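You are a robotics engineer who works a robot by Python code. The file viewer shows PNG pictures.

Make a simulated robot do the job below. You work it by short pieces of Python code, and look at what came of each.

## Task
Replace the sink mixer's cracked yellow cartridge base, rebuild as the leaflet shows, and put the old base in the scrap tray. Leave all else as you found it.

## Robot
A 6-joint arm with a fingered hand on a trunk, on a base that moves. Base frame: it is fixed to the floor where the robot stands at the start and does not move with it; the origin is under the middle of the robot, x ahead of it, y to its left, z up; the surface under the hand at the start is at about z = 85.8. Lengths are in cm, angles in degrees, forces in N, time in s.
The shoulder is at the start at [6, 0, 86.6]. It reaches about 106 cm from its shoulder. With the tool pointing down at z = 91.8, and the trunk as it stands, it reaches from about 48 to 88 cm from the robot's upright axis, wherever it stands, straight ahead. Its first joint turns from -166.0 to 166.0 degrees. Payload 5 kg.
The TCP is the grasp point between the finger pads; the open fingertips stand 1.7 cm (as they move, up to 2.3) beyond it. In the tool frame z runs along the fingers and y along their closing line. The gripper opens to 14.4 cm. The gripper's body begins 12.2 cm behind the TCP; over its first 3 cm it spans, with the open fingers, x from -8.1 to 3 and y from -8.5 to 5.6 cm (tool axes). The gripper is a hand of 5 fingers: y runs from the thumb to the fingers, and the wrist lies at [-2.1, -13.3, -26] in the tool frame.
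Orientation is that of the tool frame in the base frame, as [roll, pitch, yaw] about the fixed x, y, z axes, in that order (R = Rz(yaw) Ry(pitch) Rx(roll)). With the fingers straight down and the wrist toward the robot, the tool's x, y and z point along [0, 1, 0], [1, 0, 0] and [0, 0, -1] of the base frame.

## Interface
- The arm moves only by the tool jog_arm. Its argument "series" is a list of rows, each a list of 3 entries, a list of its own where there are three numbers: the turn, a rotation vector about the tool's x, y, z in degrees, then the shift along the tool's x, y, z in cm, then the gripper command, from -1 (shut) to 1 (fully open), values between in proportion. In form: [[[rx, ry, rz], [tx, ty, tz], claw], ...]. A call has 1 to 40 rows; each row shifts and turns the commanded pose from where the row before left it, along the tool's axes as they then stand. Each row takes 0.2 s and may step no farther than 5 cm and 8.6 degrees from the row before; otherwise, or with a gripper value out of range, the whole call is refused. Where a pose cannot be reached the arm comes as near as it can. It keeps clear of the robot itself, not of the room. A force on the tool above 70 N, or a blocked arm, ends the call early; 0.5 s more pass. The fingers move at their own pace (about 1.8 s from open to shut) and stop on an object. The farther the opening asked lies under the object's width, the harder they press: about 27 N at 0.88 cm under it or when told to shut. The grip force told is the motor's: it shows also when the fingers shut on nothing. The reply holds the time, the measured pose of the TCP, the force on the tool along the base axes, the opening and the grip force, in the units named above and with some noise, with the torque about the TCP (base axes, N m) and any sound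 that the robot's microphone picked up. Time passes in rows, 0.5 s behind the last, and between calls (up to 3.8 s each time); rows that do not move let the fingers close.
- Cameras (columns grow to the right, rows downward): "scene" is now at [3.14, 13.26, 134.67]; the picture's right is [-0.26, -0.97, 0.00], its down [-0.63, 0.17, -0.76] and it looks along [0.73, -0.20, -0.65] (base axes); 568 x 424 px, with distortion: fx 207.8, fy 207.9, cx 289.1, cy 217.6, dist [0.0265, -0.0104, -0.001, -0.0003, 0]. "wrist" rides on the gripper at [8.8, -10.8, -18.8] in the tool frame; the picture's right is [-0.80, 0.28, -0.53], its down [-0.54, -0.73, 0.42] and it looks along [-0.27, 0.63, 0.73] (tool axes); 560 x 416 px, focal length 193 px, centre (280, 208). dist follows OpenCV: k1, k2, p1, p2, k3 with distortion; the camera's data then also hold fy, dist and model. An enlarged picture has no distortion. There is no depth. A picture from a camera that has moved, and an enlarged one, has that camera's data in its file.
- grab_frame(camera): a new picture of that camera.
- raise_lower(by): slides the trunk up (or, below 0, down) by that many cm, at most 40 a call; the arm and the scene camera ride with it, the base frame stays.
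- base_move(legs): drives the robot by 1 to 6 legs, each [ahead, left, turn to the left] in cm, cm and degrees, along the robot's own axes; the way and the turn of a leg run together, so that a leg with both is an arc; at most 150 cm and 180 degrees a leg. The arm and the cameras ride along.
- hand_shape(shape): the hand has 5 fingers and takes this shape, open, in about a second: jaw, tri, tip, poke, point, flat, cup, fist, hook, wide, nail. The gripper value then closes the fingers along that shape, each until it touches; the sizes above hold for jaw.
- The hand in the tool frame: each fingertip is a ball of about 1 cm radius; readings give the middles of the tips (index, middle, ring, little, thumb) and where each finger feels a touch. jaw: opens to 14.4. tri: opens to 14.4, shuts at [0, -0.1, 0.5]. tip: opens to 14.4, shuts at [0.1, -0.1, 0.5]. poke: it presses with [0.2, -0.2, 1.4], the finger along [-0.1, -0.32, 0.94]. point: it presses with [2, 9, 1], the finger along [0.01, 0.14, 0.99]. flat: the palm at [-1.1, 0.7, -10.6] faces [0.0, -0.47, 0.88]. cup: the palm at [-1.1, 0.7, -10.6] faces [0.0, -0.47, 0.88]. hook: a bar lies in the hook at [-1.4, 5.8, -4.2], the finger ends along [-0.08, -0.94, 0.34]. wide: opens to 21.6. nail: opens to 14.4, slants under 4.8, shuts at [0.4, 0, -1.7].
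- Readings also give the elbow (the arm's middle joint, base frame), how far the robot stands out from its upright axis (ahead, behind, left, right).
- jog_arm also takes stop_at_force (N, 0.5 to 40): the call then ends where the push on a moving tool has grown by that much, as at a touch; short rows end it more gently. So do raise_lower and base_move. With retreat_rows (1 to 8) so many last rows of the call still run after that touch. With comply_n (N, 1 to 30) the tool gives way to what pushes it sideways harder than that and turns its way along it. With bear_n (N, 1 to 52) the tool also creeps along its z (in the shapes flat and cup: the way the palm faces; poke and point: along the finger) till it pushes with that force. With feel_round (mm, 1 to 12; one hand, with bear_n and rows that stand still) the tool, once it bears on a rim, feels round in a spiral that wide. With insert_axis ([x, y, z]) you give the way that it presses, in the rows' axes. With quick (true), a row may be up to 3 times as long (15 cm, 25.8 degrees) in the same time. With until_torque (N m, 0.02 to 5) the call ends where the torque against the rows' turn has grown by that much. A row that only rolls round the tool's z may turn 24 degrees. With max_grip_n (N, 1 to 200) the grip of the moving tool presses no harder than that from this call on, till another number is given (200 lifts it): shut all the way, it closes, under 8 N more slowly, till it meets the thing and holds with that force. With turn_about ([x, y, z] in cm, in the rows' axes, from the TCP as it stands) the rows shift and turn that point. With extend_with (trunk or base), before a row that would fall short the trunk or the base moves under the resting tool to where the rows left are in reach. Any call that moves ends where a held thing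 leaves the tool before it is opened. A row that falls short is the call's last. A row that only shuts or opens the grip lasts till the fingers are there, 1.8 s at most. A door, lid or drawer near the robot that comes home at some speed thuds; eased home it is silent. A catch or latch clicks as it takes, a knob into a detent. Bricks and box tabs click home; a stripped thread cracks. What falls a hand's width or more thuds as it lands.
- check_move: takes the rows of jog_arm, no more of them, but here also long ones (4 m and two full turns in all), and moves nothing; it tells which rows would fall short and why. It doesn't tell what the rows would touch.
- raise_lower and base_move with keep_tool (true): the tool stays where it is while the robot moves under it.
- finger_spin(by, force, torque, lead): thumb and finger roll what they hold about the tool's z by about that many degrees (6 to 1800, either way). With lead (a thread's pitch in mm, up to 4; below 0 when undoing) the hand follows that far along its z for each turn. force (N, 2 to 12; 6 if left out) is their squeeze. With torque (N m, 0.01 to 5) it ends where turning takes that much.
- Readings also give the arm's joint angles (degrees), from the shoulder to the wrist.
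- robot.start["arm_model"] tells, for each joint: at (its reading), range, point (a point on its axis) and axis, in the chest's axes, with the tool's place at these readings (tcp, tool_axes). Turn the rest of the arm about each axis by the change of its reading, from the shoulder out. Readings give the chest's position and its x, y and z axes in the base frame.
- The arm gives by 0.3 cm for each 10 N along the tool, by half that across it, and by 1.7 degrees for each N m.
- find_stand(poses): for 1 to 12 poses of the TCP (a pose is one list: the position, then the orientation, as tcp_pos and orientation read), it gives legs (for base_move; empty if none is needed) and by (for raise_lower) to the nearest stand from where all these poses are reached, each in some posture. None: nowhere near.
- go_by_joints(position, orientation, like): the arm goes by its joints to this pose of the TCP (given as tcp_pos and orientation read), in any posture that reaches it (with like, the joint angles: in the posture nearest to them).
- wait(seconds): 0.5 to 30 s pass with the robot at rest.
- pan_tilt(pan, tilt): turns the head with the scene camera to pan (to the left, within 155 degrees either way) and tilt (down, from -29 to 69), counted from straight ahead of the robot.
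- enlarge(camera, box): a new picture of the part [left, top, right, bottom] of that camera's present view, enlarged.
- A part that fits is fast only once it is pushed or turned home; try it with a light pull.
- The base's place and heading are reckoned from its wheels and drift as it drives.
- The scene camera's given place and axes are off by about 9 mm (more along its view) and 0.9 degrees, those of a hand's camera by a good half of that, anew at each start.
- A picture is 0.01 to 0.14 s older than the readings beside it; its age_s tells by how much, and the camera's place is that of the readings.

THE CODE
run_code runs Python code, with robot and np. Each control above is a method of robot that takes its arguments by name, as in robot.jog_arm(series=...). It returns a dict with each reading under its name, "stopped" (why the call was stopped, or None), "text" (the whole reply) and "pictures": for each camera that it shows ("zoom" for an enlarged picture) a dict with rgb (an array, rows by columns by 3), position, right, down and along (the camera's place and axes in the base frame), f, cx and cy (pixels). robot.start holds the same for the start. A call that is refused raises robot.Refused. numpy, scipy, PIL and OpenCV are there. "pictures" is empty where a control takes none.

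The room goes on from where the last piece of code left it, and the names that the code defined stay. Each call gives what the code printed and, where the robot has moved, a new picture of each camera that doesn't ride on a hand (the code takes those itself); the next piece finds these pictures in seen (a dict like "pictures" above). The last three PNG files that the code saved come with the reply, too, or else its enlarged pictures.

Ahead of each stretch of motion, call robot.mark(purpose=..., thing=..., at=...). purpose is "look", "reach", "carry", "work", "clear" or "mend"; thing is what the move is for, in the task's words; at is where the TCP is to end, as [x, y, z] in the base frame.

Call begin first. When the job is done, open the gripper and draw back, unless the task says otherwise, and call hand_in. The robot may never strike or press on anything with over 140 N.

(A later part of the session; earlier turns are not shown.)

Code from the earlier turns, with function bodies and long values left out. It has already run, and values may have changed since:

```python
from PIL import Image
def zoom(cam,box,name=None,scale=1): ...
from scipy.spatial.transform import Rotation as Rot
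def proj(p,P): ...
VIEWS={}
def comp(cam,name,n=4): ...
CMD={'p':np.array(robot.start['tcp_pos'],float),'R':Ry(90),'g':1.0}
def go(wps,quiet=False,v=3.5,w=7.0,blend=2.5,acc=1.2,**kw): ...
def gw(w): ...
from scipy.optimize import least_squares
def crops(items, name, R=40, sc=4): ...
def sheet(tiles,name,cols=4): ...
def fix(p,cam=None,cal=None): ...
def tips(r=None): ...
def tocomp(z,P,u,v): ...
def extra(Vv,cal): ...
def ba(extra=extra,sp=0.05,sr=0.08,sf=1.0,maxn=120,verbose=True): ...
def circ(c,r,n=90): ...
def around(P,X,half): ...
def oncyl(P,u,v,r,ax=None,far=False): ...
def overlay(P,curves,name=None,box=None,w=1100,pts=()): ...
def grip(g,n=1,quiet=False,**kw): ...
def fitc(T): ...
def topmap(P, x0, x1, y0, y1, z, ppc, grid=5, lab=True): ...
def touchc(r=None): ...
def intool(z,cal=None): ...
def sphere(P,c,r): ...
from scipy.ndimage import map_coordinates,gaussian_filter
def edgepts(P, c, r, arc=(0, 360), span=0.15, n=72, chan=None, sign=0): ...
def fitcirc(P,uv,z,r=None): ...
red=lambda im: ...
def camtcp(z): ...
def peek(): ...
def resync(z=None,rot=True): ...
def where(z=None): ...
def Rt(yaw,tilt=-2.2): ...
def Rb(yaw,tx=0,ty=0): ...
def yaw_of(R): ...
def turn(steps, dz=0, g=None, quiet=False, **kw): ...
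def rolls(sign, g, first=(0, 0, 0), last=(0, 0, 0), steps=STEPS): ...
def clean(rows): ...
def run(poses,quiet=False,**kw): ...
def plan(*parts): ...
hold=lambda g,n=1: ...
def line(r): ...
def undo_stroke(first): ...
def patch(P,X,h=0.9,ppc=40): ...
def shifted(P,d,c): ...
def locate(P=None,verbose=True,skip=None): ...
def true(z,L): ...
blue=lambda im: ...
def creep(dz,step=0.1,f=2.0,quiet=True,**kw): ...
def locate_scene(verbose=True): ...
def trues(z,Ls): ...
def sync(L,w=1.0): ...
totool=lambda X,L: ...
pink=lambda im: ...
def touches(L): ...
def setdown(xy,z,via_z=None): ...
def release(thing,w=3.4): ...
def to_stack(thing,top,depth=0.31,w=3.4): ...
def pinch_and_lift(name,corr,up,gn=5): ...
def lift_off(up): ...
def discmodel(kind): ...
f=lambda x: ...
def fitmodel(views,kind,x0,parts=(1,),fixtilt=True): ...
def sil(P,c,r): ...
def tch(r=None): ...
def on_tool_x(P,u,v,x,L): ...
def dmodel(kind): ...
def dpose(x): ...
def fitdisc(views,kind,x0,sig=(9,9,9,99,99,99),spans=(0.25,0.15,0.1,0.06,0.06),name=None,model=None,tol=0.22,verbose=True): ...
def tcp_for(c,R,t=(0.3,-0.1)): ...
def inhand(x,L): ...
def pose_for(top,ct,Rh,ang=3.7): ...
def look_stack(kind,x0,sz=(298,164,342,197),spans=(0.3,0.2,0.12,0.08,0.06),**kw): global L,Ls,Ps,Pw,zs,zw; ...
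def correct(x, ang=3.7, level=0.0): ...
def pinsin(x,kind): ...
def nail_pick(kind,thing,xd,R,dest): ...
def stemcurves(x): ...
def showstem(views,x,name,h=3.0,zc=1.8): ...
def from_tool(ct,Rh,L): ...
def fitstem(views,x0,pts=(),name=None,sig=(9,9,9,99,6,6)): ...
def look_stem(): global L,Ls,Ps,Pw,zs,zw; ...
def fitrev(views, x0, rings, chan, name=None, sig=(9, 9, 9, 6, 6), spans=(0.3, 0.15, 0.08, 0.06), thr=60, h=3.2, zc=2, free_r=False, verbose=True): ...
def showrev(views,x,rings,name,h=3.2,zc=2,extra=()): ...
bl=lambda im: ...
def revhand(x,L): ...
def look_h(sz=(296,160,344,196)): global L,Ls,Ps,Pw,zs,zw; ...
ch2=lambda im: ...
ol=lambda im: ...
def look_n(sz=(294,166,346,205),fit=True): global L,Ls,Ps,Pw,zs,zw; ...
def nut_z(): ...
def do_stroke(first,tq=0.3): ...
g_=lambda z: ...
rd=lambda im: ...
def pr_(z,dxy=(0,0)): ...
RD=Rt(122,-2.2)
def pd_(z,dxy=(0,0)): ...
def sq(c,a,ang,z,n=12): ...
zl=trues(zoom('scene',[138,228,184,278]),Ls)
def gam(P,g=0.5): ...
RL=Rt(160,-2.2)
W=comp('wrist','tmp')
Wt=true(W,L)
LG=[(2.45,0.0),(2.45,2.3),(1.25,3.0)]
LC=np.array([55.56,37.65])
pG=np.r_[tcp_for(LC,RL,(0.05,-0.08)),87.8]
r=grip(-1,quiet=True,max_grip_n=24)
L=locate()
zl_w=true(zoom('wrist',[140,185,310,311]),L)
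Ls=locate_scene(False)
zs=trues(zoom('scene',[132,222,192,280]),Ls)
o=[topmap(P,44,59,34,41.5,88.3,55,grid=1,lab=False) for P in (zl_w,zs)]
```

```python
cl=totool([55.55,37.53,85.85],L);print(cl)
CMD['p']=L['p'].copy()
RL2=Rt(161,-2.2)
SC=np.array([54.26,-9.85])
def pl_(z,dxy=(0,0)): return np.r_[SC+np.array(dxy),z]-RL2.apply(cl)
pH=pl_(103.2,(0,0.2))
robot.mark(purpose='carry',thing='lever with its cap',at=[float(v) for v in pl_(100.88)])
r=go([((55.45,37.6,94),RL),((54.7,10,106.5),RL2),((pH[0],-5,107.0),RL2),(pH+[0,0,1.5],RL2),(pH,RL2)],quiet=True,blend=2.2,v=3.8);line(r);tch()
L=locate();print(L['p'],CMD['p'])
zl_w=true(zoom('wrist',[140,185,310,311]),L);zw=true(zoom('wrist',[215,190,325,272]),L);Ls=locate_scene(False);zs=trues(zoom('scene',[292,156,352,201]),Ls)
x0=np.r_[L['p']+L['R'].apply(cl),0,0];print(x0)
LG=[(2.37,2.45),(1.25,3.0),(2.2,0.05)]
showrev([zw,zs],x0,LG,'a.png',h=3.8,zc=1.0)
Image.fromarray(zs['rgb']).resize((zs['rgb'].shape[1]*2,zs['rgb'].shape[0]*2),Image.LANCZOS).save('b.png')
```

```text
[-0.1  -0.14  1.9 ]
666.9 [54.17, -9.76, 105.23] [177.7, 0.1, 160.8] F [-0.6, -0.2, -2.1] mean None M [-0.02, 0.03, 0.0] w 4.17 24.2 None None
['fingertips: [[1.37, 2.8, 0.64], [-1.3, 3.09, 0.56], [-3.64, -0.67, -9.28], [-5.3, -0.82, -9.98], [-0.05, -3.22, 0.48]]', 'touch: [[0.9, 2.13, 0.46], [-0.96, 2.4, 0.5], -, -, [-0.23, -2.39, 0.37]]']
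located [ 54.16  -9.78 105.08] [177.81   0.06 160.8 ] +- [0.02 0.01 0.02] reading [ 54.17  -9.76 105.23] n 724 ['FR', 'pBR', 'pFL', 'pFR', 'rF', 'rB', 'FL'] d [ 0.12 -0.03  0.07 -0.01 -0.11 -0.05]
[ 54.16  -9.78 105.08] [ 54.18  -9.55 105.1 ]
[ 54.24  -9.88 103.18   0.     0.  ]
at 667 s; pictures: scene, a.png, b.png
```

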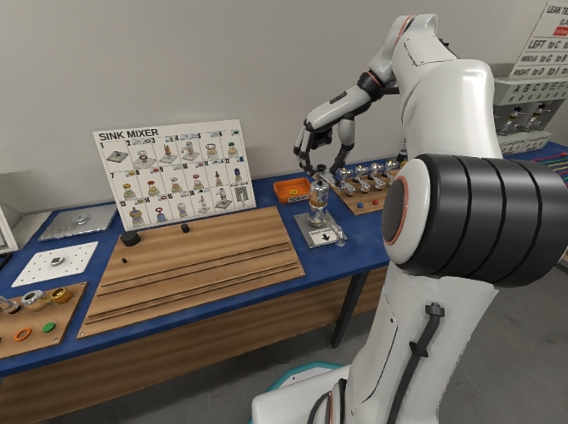

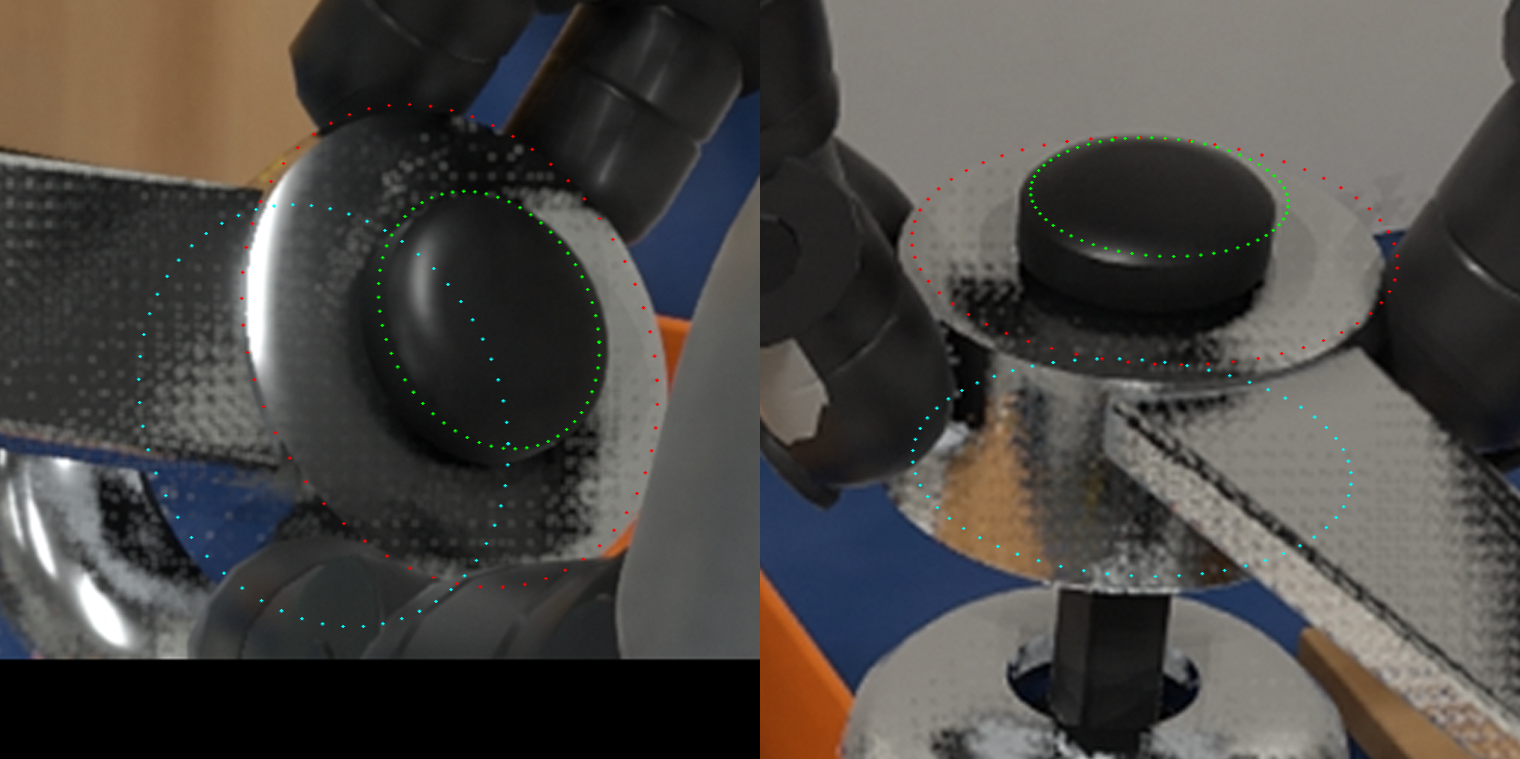

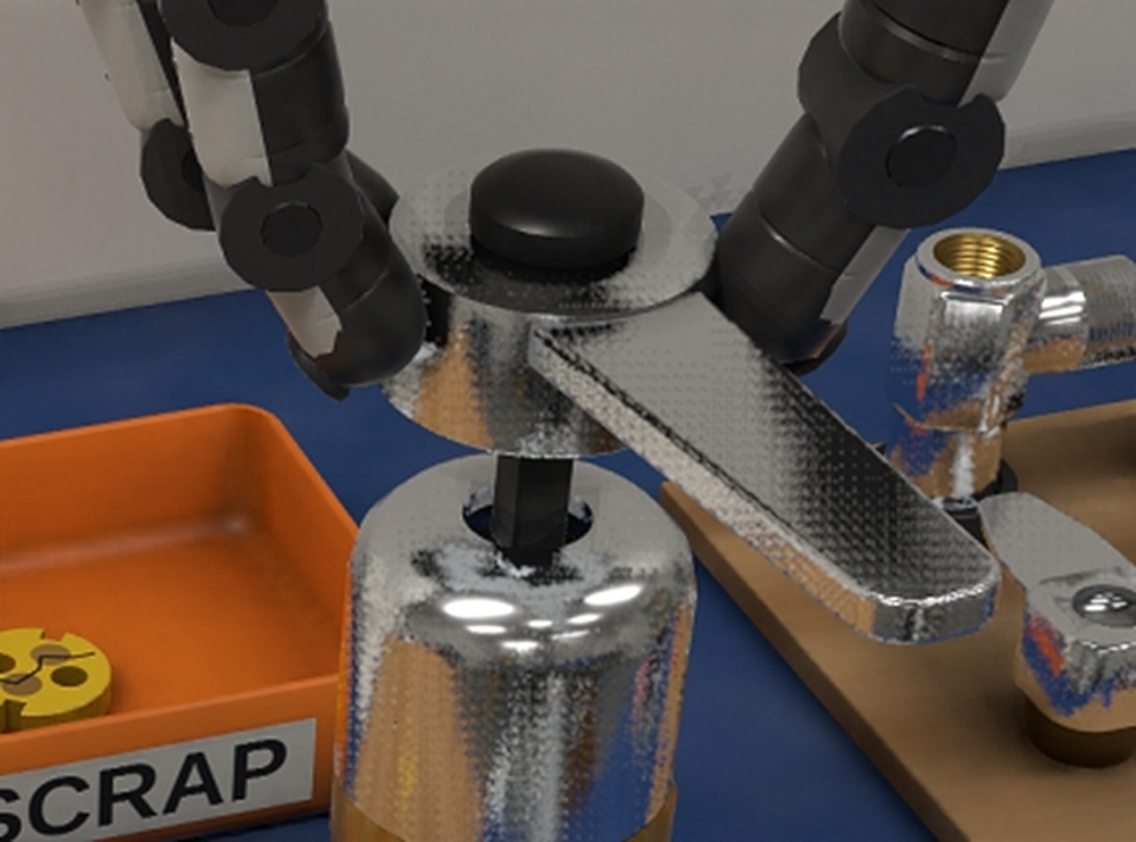

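```python
zs=trues(zoom('scene',[304,162,338,187]),Ls)
print(Ls)
def hubshow(x,name,rings=[(2.37,2.42),(1.25,2.95),(2.45,0.0)]):
    showrev([zw,zs],x,rings,name,h=3.4,zc=0.8,extra=[sq(SC,0.83,3,100.3,6),circ((54.23,-9.86,100.77),1.0,40),sq(SC,0.83,3,102.6,6)])
hubshow([54.26,-9.80,103.12,0,0],'a.png')
# edge points by hand are fitted below
gray=lambda im:im.mean(-1)
x=fitrev([zw,zs],[54.26,-9.80,103.12,0,0],[(1.25,2.9,-1,1),(2.45,0.0,1,0)],gray,None,thr=30,spans=(0.2,0.1,0.06),sig=(9,9,9,1.5,1.5))
hubshow(x,'b.png')
```

```text
{'d': array([-0.01, -0.02,  0.03, -0.03, -0.01,  0.01]), 'c': array([  6.31,  11.85, 132.41])}
fit [ 54.46  -9.85 103.16  -0.52  -0.79] +- [0.02 0.01 0.01 0.36 0.36] [(0, 30, 0.002), (1, 26, 0.008), (0, 33, 0.024), (1, 33, 0.023)]
at 667 s; pictures: a.png, b.png
```

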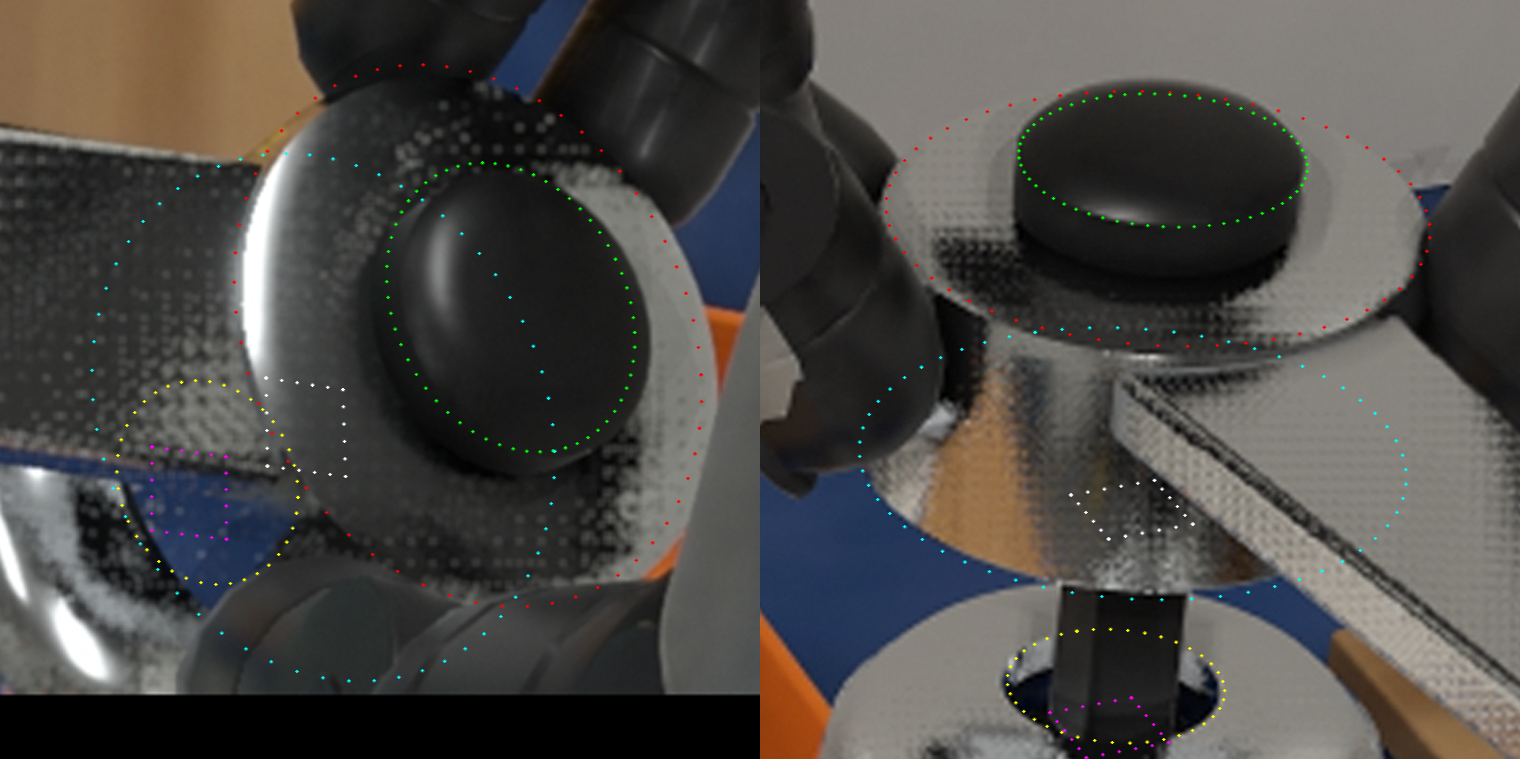

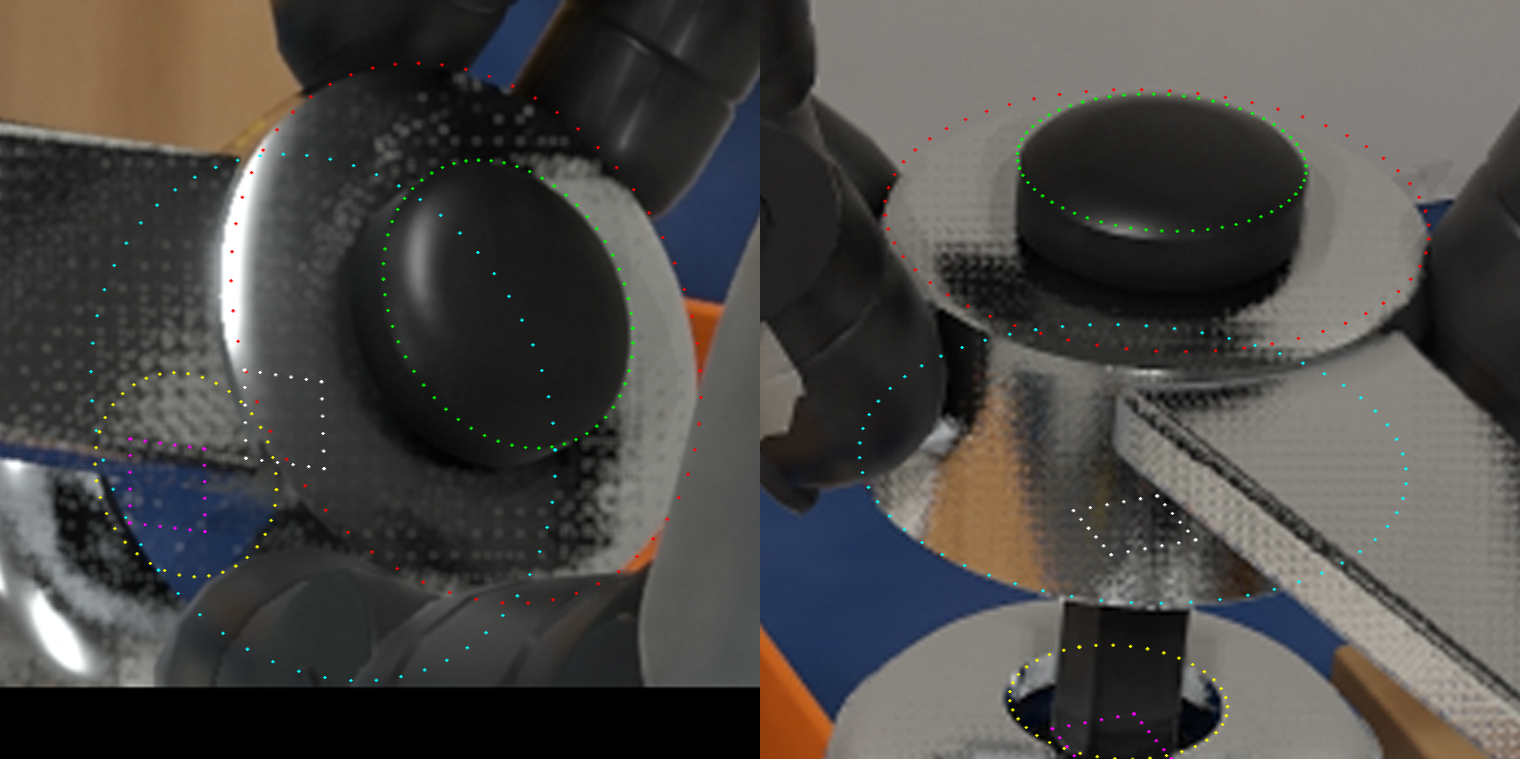

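```python
L3=locate(VIEWS['w3']);W3=true(VIEWS['w3'],L3)
L2=locate(VIEWS['w2']);W2=true(VIEWS['w2'],L2)
S2=fix(VIEWS['s2'],'scene')
RC=[(1.25,2.9,-1,1),(2.45,0.0,1,0)]
x3=fitrev([W3,S2],[54.26,-9.85,100.88,0,0],RC,gray,None,thr=20,spans=(0.25,0.1,0.06),sig=(9,9,9,0.3,0.3))
showrev([W3,S2],[54.24,-9.85,100.88,0,0],[(2.37,2.42),(1.25,2.95),(2.45,0.0)],'a.png',h=3.4,zc=0.8,extra=[circ((54.23,-9.86,96.12),2.66,60)])
x=fitrev([zw,zs],[54.3,-9.85,103.12,0,0],RC,gray,None,thr=20,spans=(0.25,0.1,0.06),sig=(9,9,9,0.3,0.3))
showrev([zw,zs],[54.33,-9.85,103.15,0,0],[(2.37,2.42),(1.25,2.95),(2.45,0.0)],'b.png',h=3.4,zc=0.8,extra=[circ((54.23,-9.86,100.77),1.0,40)])
```

```text
located [ 53.92  -9.86 102.91] [-179.85    0.01  159.67] +- [0.01 0.01 0.02] reading [ 53.8   -9.84 102.96] n 887 ['FR', 'pBR', 'pFR', 'rF', 'rB', 'FL'] d [ 0.06 -0.02  0.06 -0.05 -0.06 -0.09]
located [ 53.68 -10.12 109.48] [-179.81   -0.02  159.67] +- [0.02 0.02 0.02] reading [ 53.67 -10.06 109.48] n 933 ['BR', 'FR', 'pBR', 'pFR', 'rF', 'rB', 'FL'] d [ 0.06  0.03  0.01  0.05 -0.02  0.02]
fit [ 54.18  -9.94 100.94  -0.01  -0.01] +- [0.01 0.01 0.01 0.1  0.1 ] [(0, 32, 0.001), (1, 31, 0.037), (0, 33, 0.019), (1, 26, 0.013)]
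fit [ 54.34  -9.79 103.2   -0.02  -0.03] +- [0.02 0.01 0.01 0.1  0.1 ] [(0, 33, 0.035), (1, 33, 0.007), (0, 33, 0.033), (1, 33, 0.028)]
at 667 s; pictures: a.png, b.png
```

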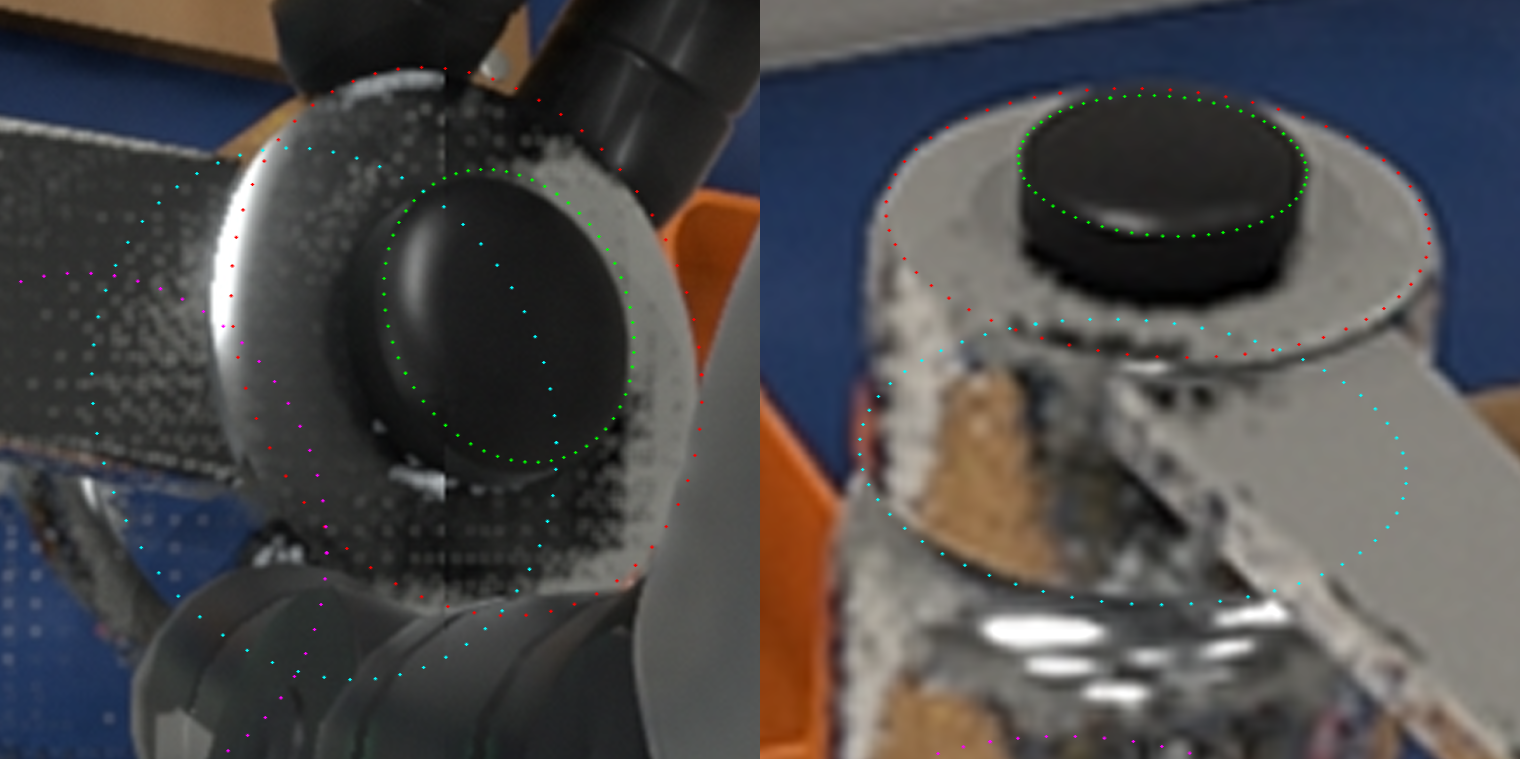

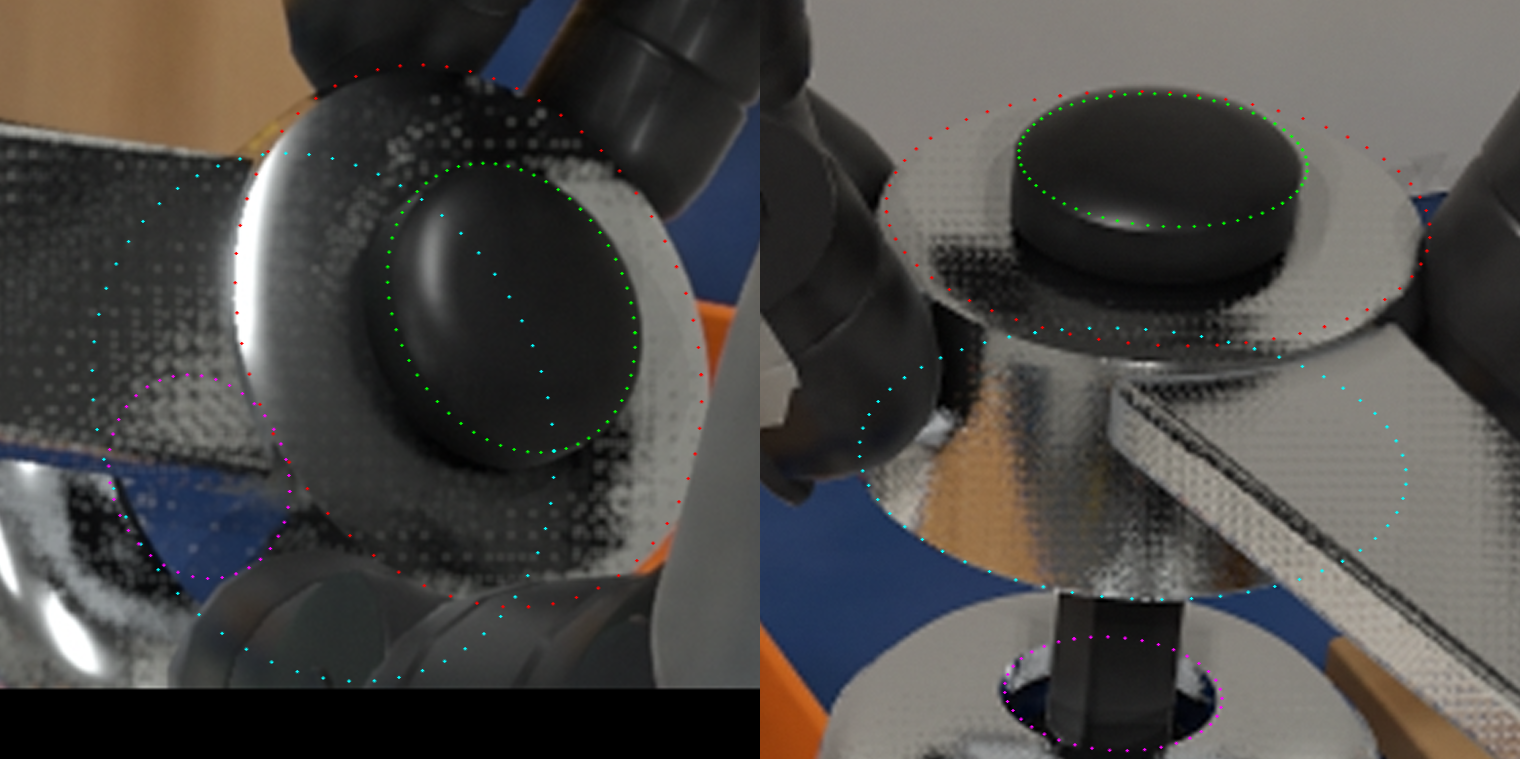

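```python
L1=locate(VIEWS['w1']);W1=true(VIEWS['w1'],L1)
S1=fix(VIEWS['s1'],'scene');S0=fix(VIEWS['s0'],'scene')
x2=fitrev([W2,S2],[54.26,-9.85,100.88,0,0],RC,gray,None,thr=20,spans=(0.25,0.1,0.06),sig=(9,9,9,0.3,0.3))
showrev([W2,S2],[54.24,-9.85,100.88,0,0],[(2.37,2.42),(1.25,2.95),(2.45,0.0)],'a.png',h=4.4,zc=0.0,extra=[circ((54.23,-9.86,96.12),2.66,60)])
showrev([W1,W2],[54.24,-9.85,100.88,0,0],[(2.37,2.42),(1.25,2.95),(2.45,0.0)],'b.png',h=4.4,zc=0.0,extra=[circ((54.23,-9.86,96.12),2.66,60)])
```

```text
located [ 51.5    6.87 110.02] [-179.96   -0.    122.07] +- [0.02 0.02 0.02] reading [ 51.49   6.83 109.95] n 3665 ['BR', 'FR', 'pFL', 'rF', 'rB', 'FL'] d [ 0.03 -0.03  0.06  0.04 -0.08  0.02]
fit [ 54.18  -9.83 100.99  -0.03   0.01] +- [0.01 0.01 0.01 0.1  0.1 ] [(0, 32, 0.007), (1, 32, 0.024), (0, 33, -0.003), (1, 26, 0.007)]
at 667 s; pictures: a.png, b.png
```

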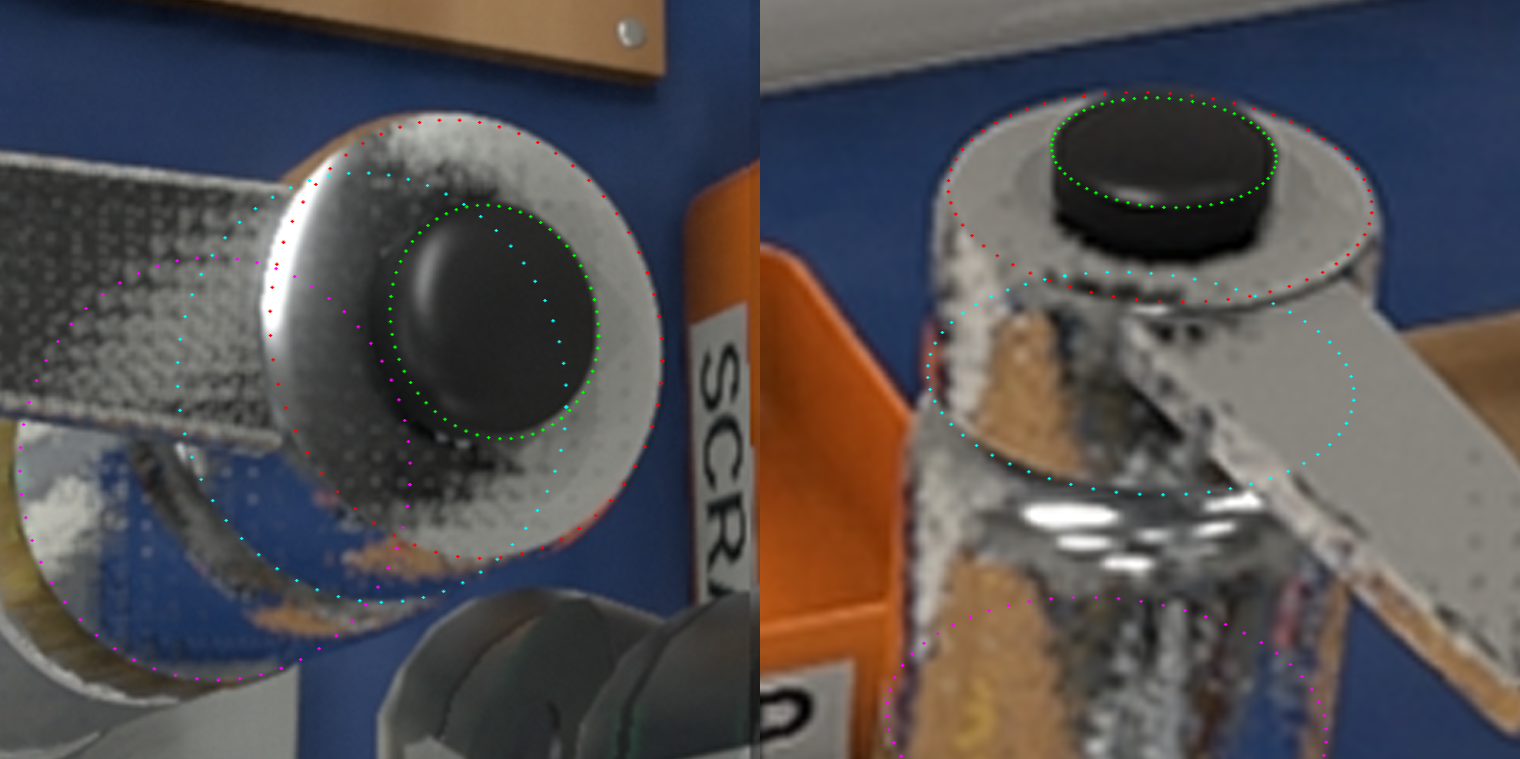

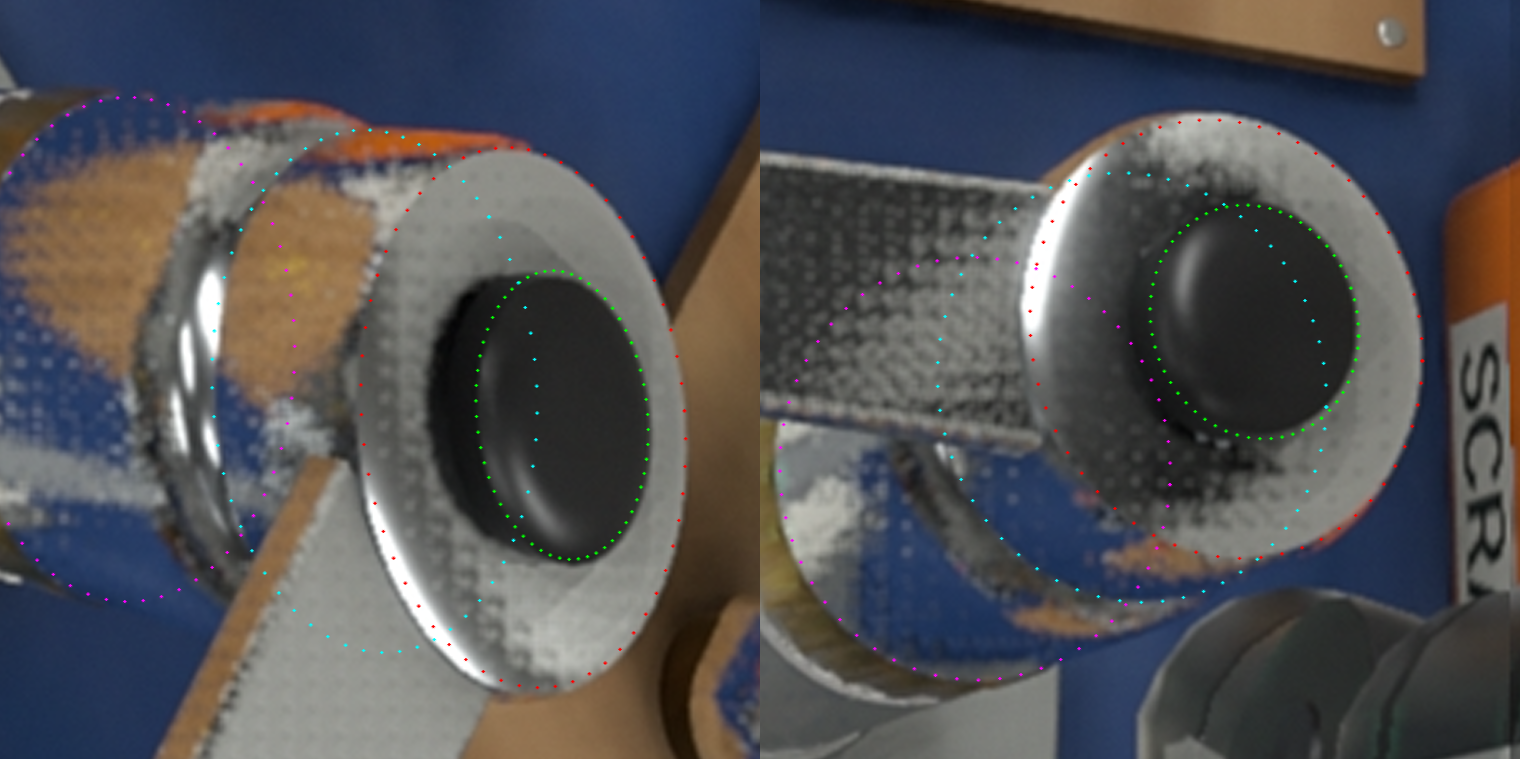

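```python
o=[topmap(P,42,58,-13.5,-6.5,z_+2.92,55,grid=1,lab=False) for P,z_ in ((zl_w,103.2),(trues(zoom('scene',[292,156,352,201]),Ls),103.2),(W2,100.95),(S2,100.95))]
Image.fromarray(np.hstack(o)).save('a.png')
```

```text
at 667 s; pictures: a.png
```

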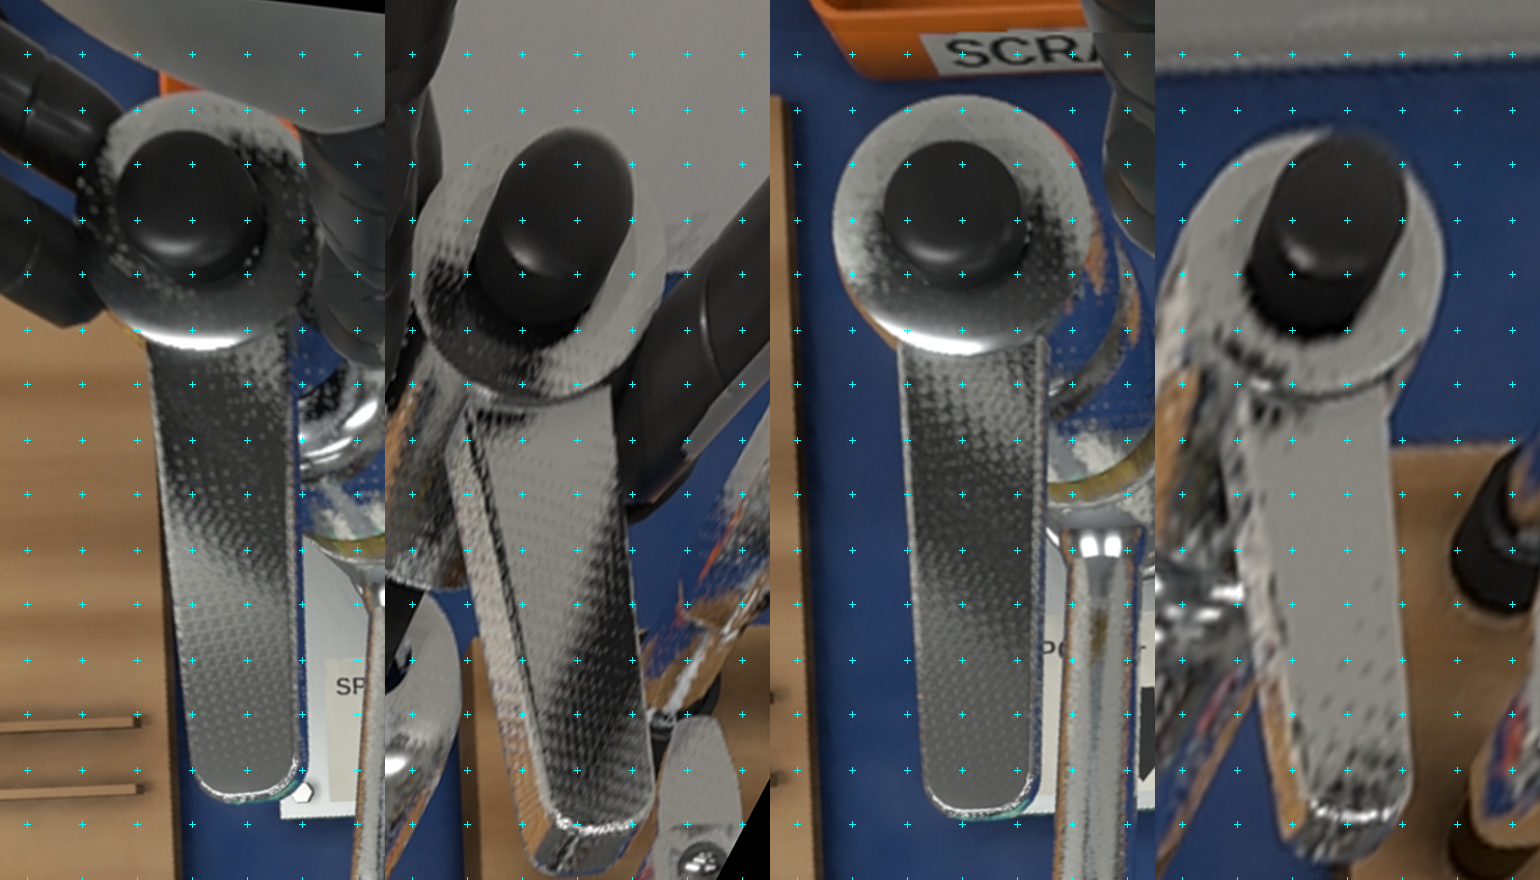

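```python
zsw=trues(zoom('scene',[300,160,352,199]),Ls)
def lever_model(q):
    # q: r1,z1,rc,zc,r0,w0,w1,h0,h1,xt
    r1,z1,rc,zc,r0,w0,w1,h0,h1,xt=q;a=np.linspace(0,2*np.pi,72,endpoint=False);N=np.c_[np.cos(a),np.sin(a),0*a]
    t=np.linspace(0.12,0.9,16);xs=-2.3+t*(-10.2+2.3)
    out={'rim':(N*r1+[0,0,z1],N),'cap':(N*rc+[0,0,zc],N),'bot':(N*r0,N)}
    for s,n in ((1,'hl'),(-1,'hr')):
        out[n]=(np.c_[xs,s*(w0+(w1-w0)*t),h0+(h1-h0)*t],np.tile([0,s,0.],(16,1)))
    yy=np.linspace(-.4,.4,7);out['tip']=(np.c_[xt+0.35*yy**2,yy,h1+0.06+0*yy],np.tile([-1,0,0.],(7,1)))
    return out
def lpose(x): return np.array(x[:3]),Rot.from_euler('z',x[5],degrees=True)*Rot.from_euler('xy',x[3:5],degrees=True)
def lshow(views,xs,q,name,w=800):
    o=[]
    for P,x in zip(views,xs):
        c,R=lpose(x);M=lever_model(q);cv=[c+R.apply(M[k][0]) for k in M];uv=proj(P,np.vstack(cv));m=(uv.min(0)+uv.max(0))/2;hh=np.ptp(uv,axis=0).max()*0.54
        o.append(overlay(P,cv,None,box=(m[0]-hh,m[1]-hh*0.8,m[0]+hh,m[1]+hh*0.8),w=w)[:int(w*0.8)-1])
    Image.fromarray(np.vstack([np.hstack(o[i:i+2]) for i in range(0,len(o),2)])).save(name)
q0=np.array([2.41,2.36,1.25,2.9,2.44,1.33,1.02,2.1,2.8,-11.05])
xr=[54.19,-9.84,100.97,0,0,2.4];xc=[54.39,-9.82,103.2,-1,-1.7,5.4]
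lshow([W2,S2,zl_w,zsw],[xr,xr,xc,xc],q0,'a.png')
```

```text
at 667 s; pictures: a.png
```

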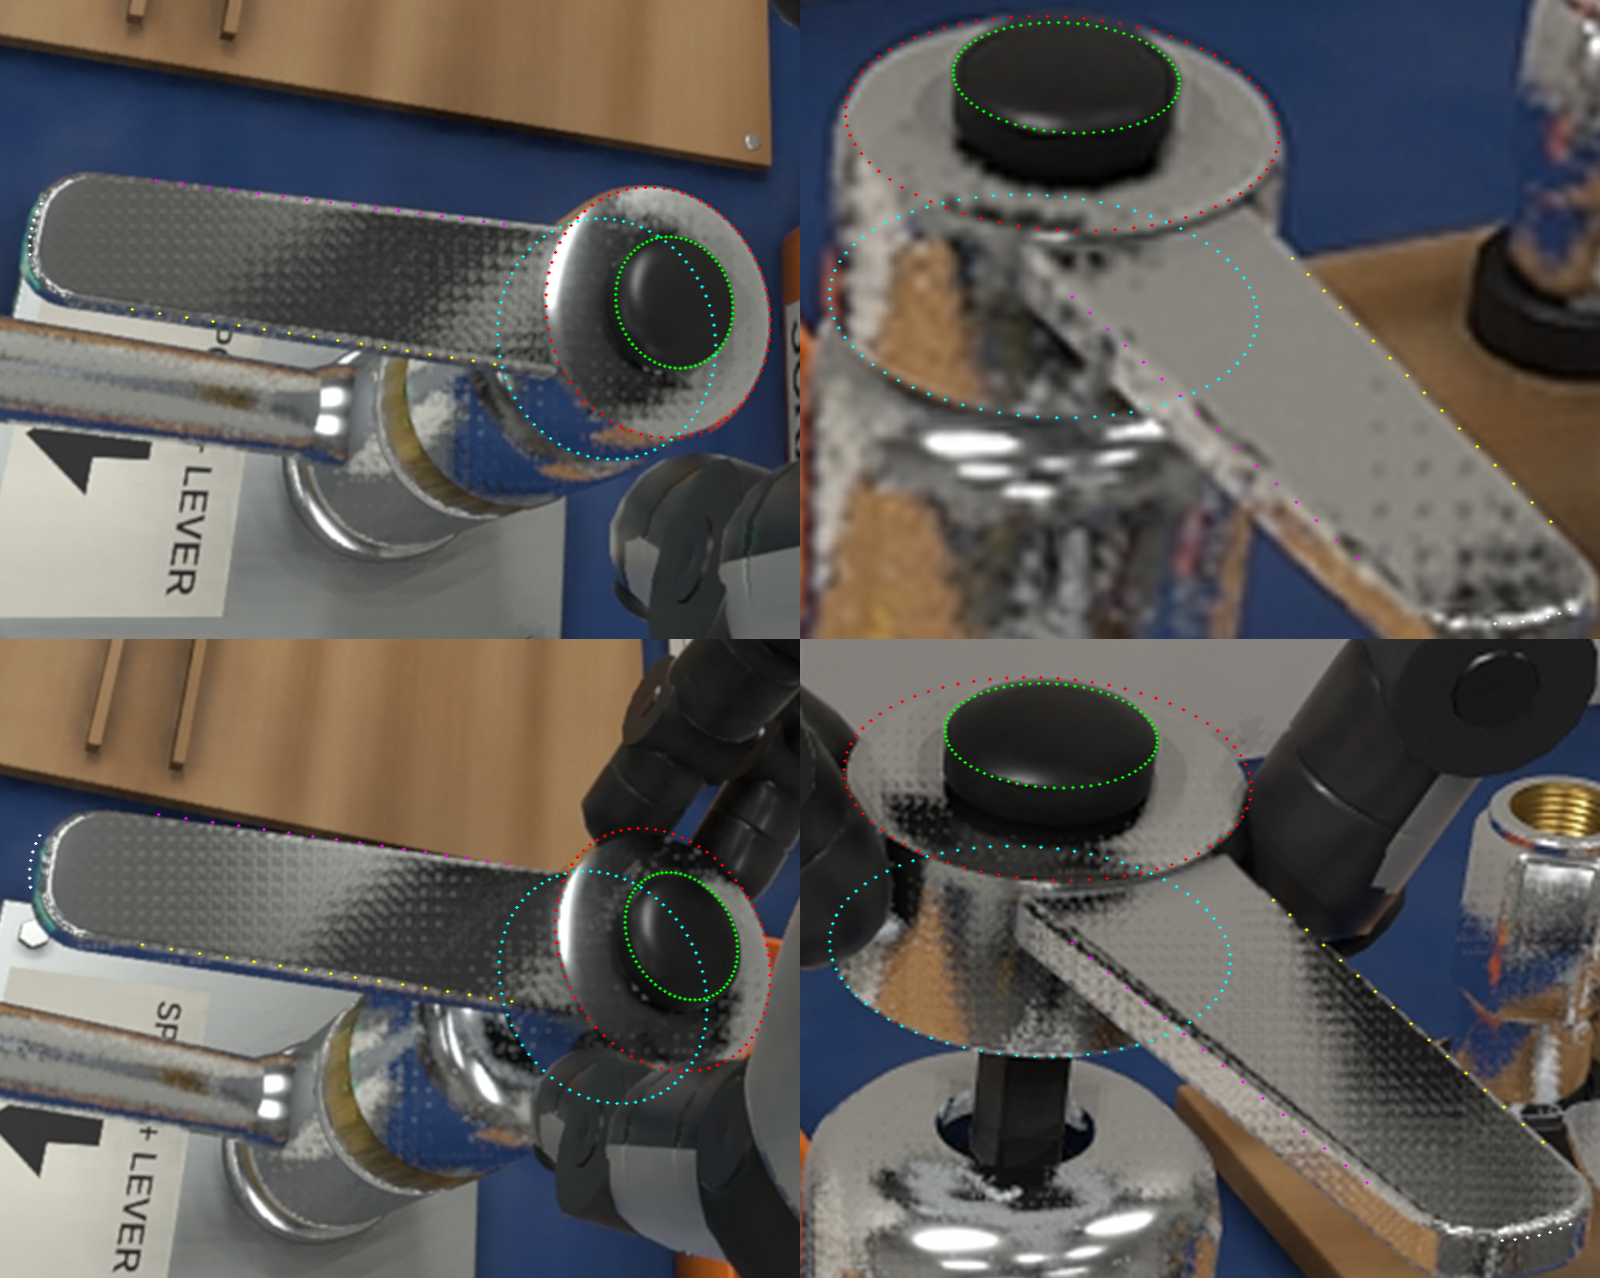

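```python
def ledges(P,x,q,sp,keys,thr=25):
    c,R=lpose(x);M=lever_model(q);im=gaussian_filter(P['rgb'].astype(float),(0.8,0.8,0));s=np.linspace(-sp-.04,sp+.04,41)
    v=P['position']-c;v[2]=0;v/=np.linalg.norm(v);obs=[]
    for k,side in keys:
        X=c+R.apply(M[k][0]);Nn=R.apply(M[k][1])
        for i in range(len(X)):
            if side and Nn[i]@v*side<0.15: continue
            uv=proj(P,X[i]+np.outer(s,Nn[i]))
            if uv.min()<2 or uv[:,0].max()>im.shape[1]-2 or uv[:,1].max()>im.shape[0]-2: continue
            pr=np.stack([map_coordinates(im[...,ch],[uv[:,1]-.5,uv[:,0]-.5],order=1) for ch in range(3)],1)
            g=np.linalg.norm(np.gradient(pr,axis=0),axis=1)/1.7;j=g[2:-2].argmax()+2
            if g[j]/(s[1]-s[0])<thr*4: continue
            w=np.maximum(g-0.6*g[j],0)*(abs(np.arange(41)-j)<6);qq=(uv*w[:,None]).sum(0)/w.sum()
            t2=np.diff(proj(P,[X[i],X[i]+0.05*np.cross([0,0,1],Nn[i])]),axis=0)[0];t2/=np.linalg.norm(t2)
            obs.append((k,i,qq,np.array([t2[1],-t2[0]]),((X[i]-P['position'])@P['along'])/P['f']))
    return obs
KW=[('rim',0),('cap',-1),('hl',0),('tip',0)];KS=[('cap',-1),('bot',1),('hr',0),('tip',0),('rim',1)]
def lres(P,x,q,obs):
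    c,R=lpose(x);M=lever_model(q);X=c+R.apply(np.array([M[k][0][i] for k,i,*_ in obs]));uv=proj(P,X)
    return np.array([(u-o[2])@o[3]*o[4] for u,o in zip(uv,obs)])
def lfit(sets,xs,q,fixq=False,spans=(0.2,0.12,0.08,0.06)):
    xs=[np.array(x,float) for x in xs];q=np.array(q,float);q_=q.copy();xs_=[x.copy() for x in xs]
    for sp in spans:
        O=[[ledges(P,x,q,sp,K) for P,K in S] for S,x in zip(sets,xs)]
        def f(p):
            qq=p[:10];out=[(qq-q_)/(0.001 if fixq else 0.08)]
            for j,(S,Os) in enumerate(zip(sets,O)):
                x=p[10+6*j:16+6*j]
                for (P,K),ob in zip(S,Os):
                    r_=lres(P,x,qq,ob)/0.03;out.append(np.sign(r_)*np.sqrt(np.log1p(r_**2)))
                if j==0 and not fixq: out.append(np.r_[x[3:5]/0.1,(x[2]-xs_[0][2])/0.02])
            return np.concatenate(out)
        s=least_squares(f,np.r_[q,np.concatenate(xs)],x_scale=0.1);q=s.x[:10];xs=[s.x[10+6*j:16+6*j] for j in range(len(xs))]
    print(q,*xs,sep='\n');return q,xs
qL,(xr2,xc2)=lfit([[(W2,KW),(S2,KS)],[(zl_w,KW),(zsw,KS)]],[xr,[54.46,-9.84,103.2,-1,-1.7,5.4]],q0)
lshow([W2,S2,zl_w,zsw],[xr2,xr2,xc2,xc2],qL,'a.png')
```

```text
[  2.41   2.36   1.23   2.98   2.4    1.41   1.1    2.06   2.69 -10.88]
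[ 54.18  -9.82 100.96  -0.02  -0.07   2.67]
[ 54.49  -9.86 103.09  -0.86  -1.31   5.38]
at 667 s; pictures: a.png
```

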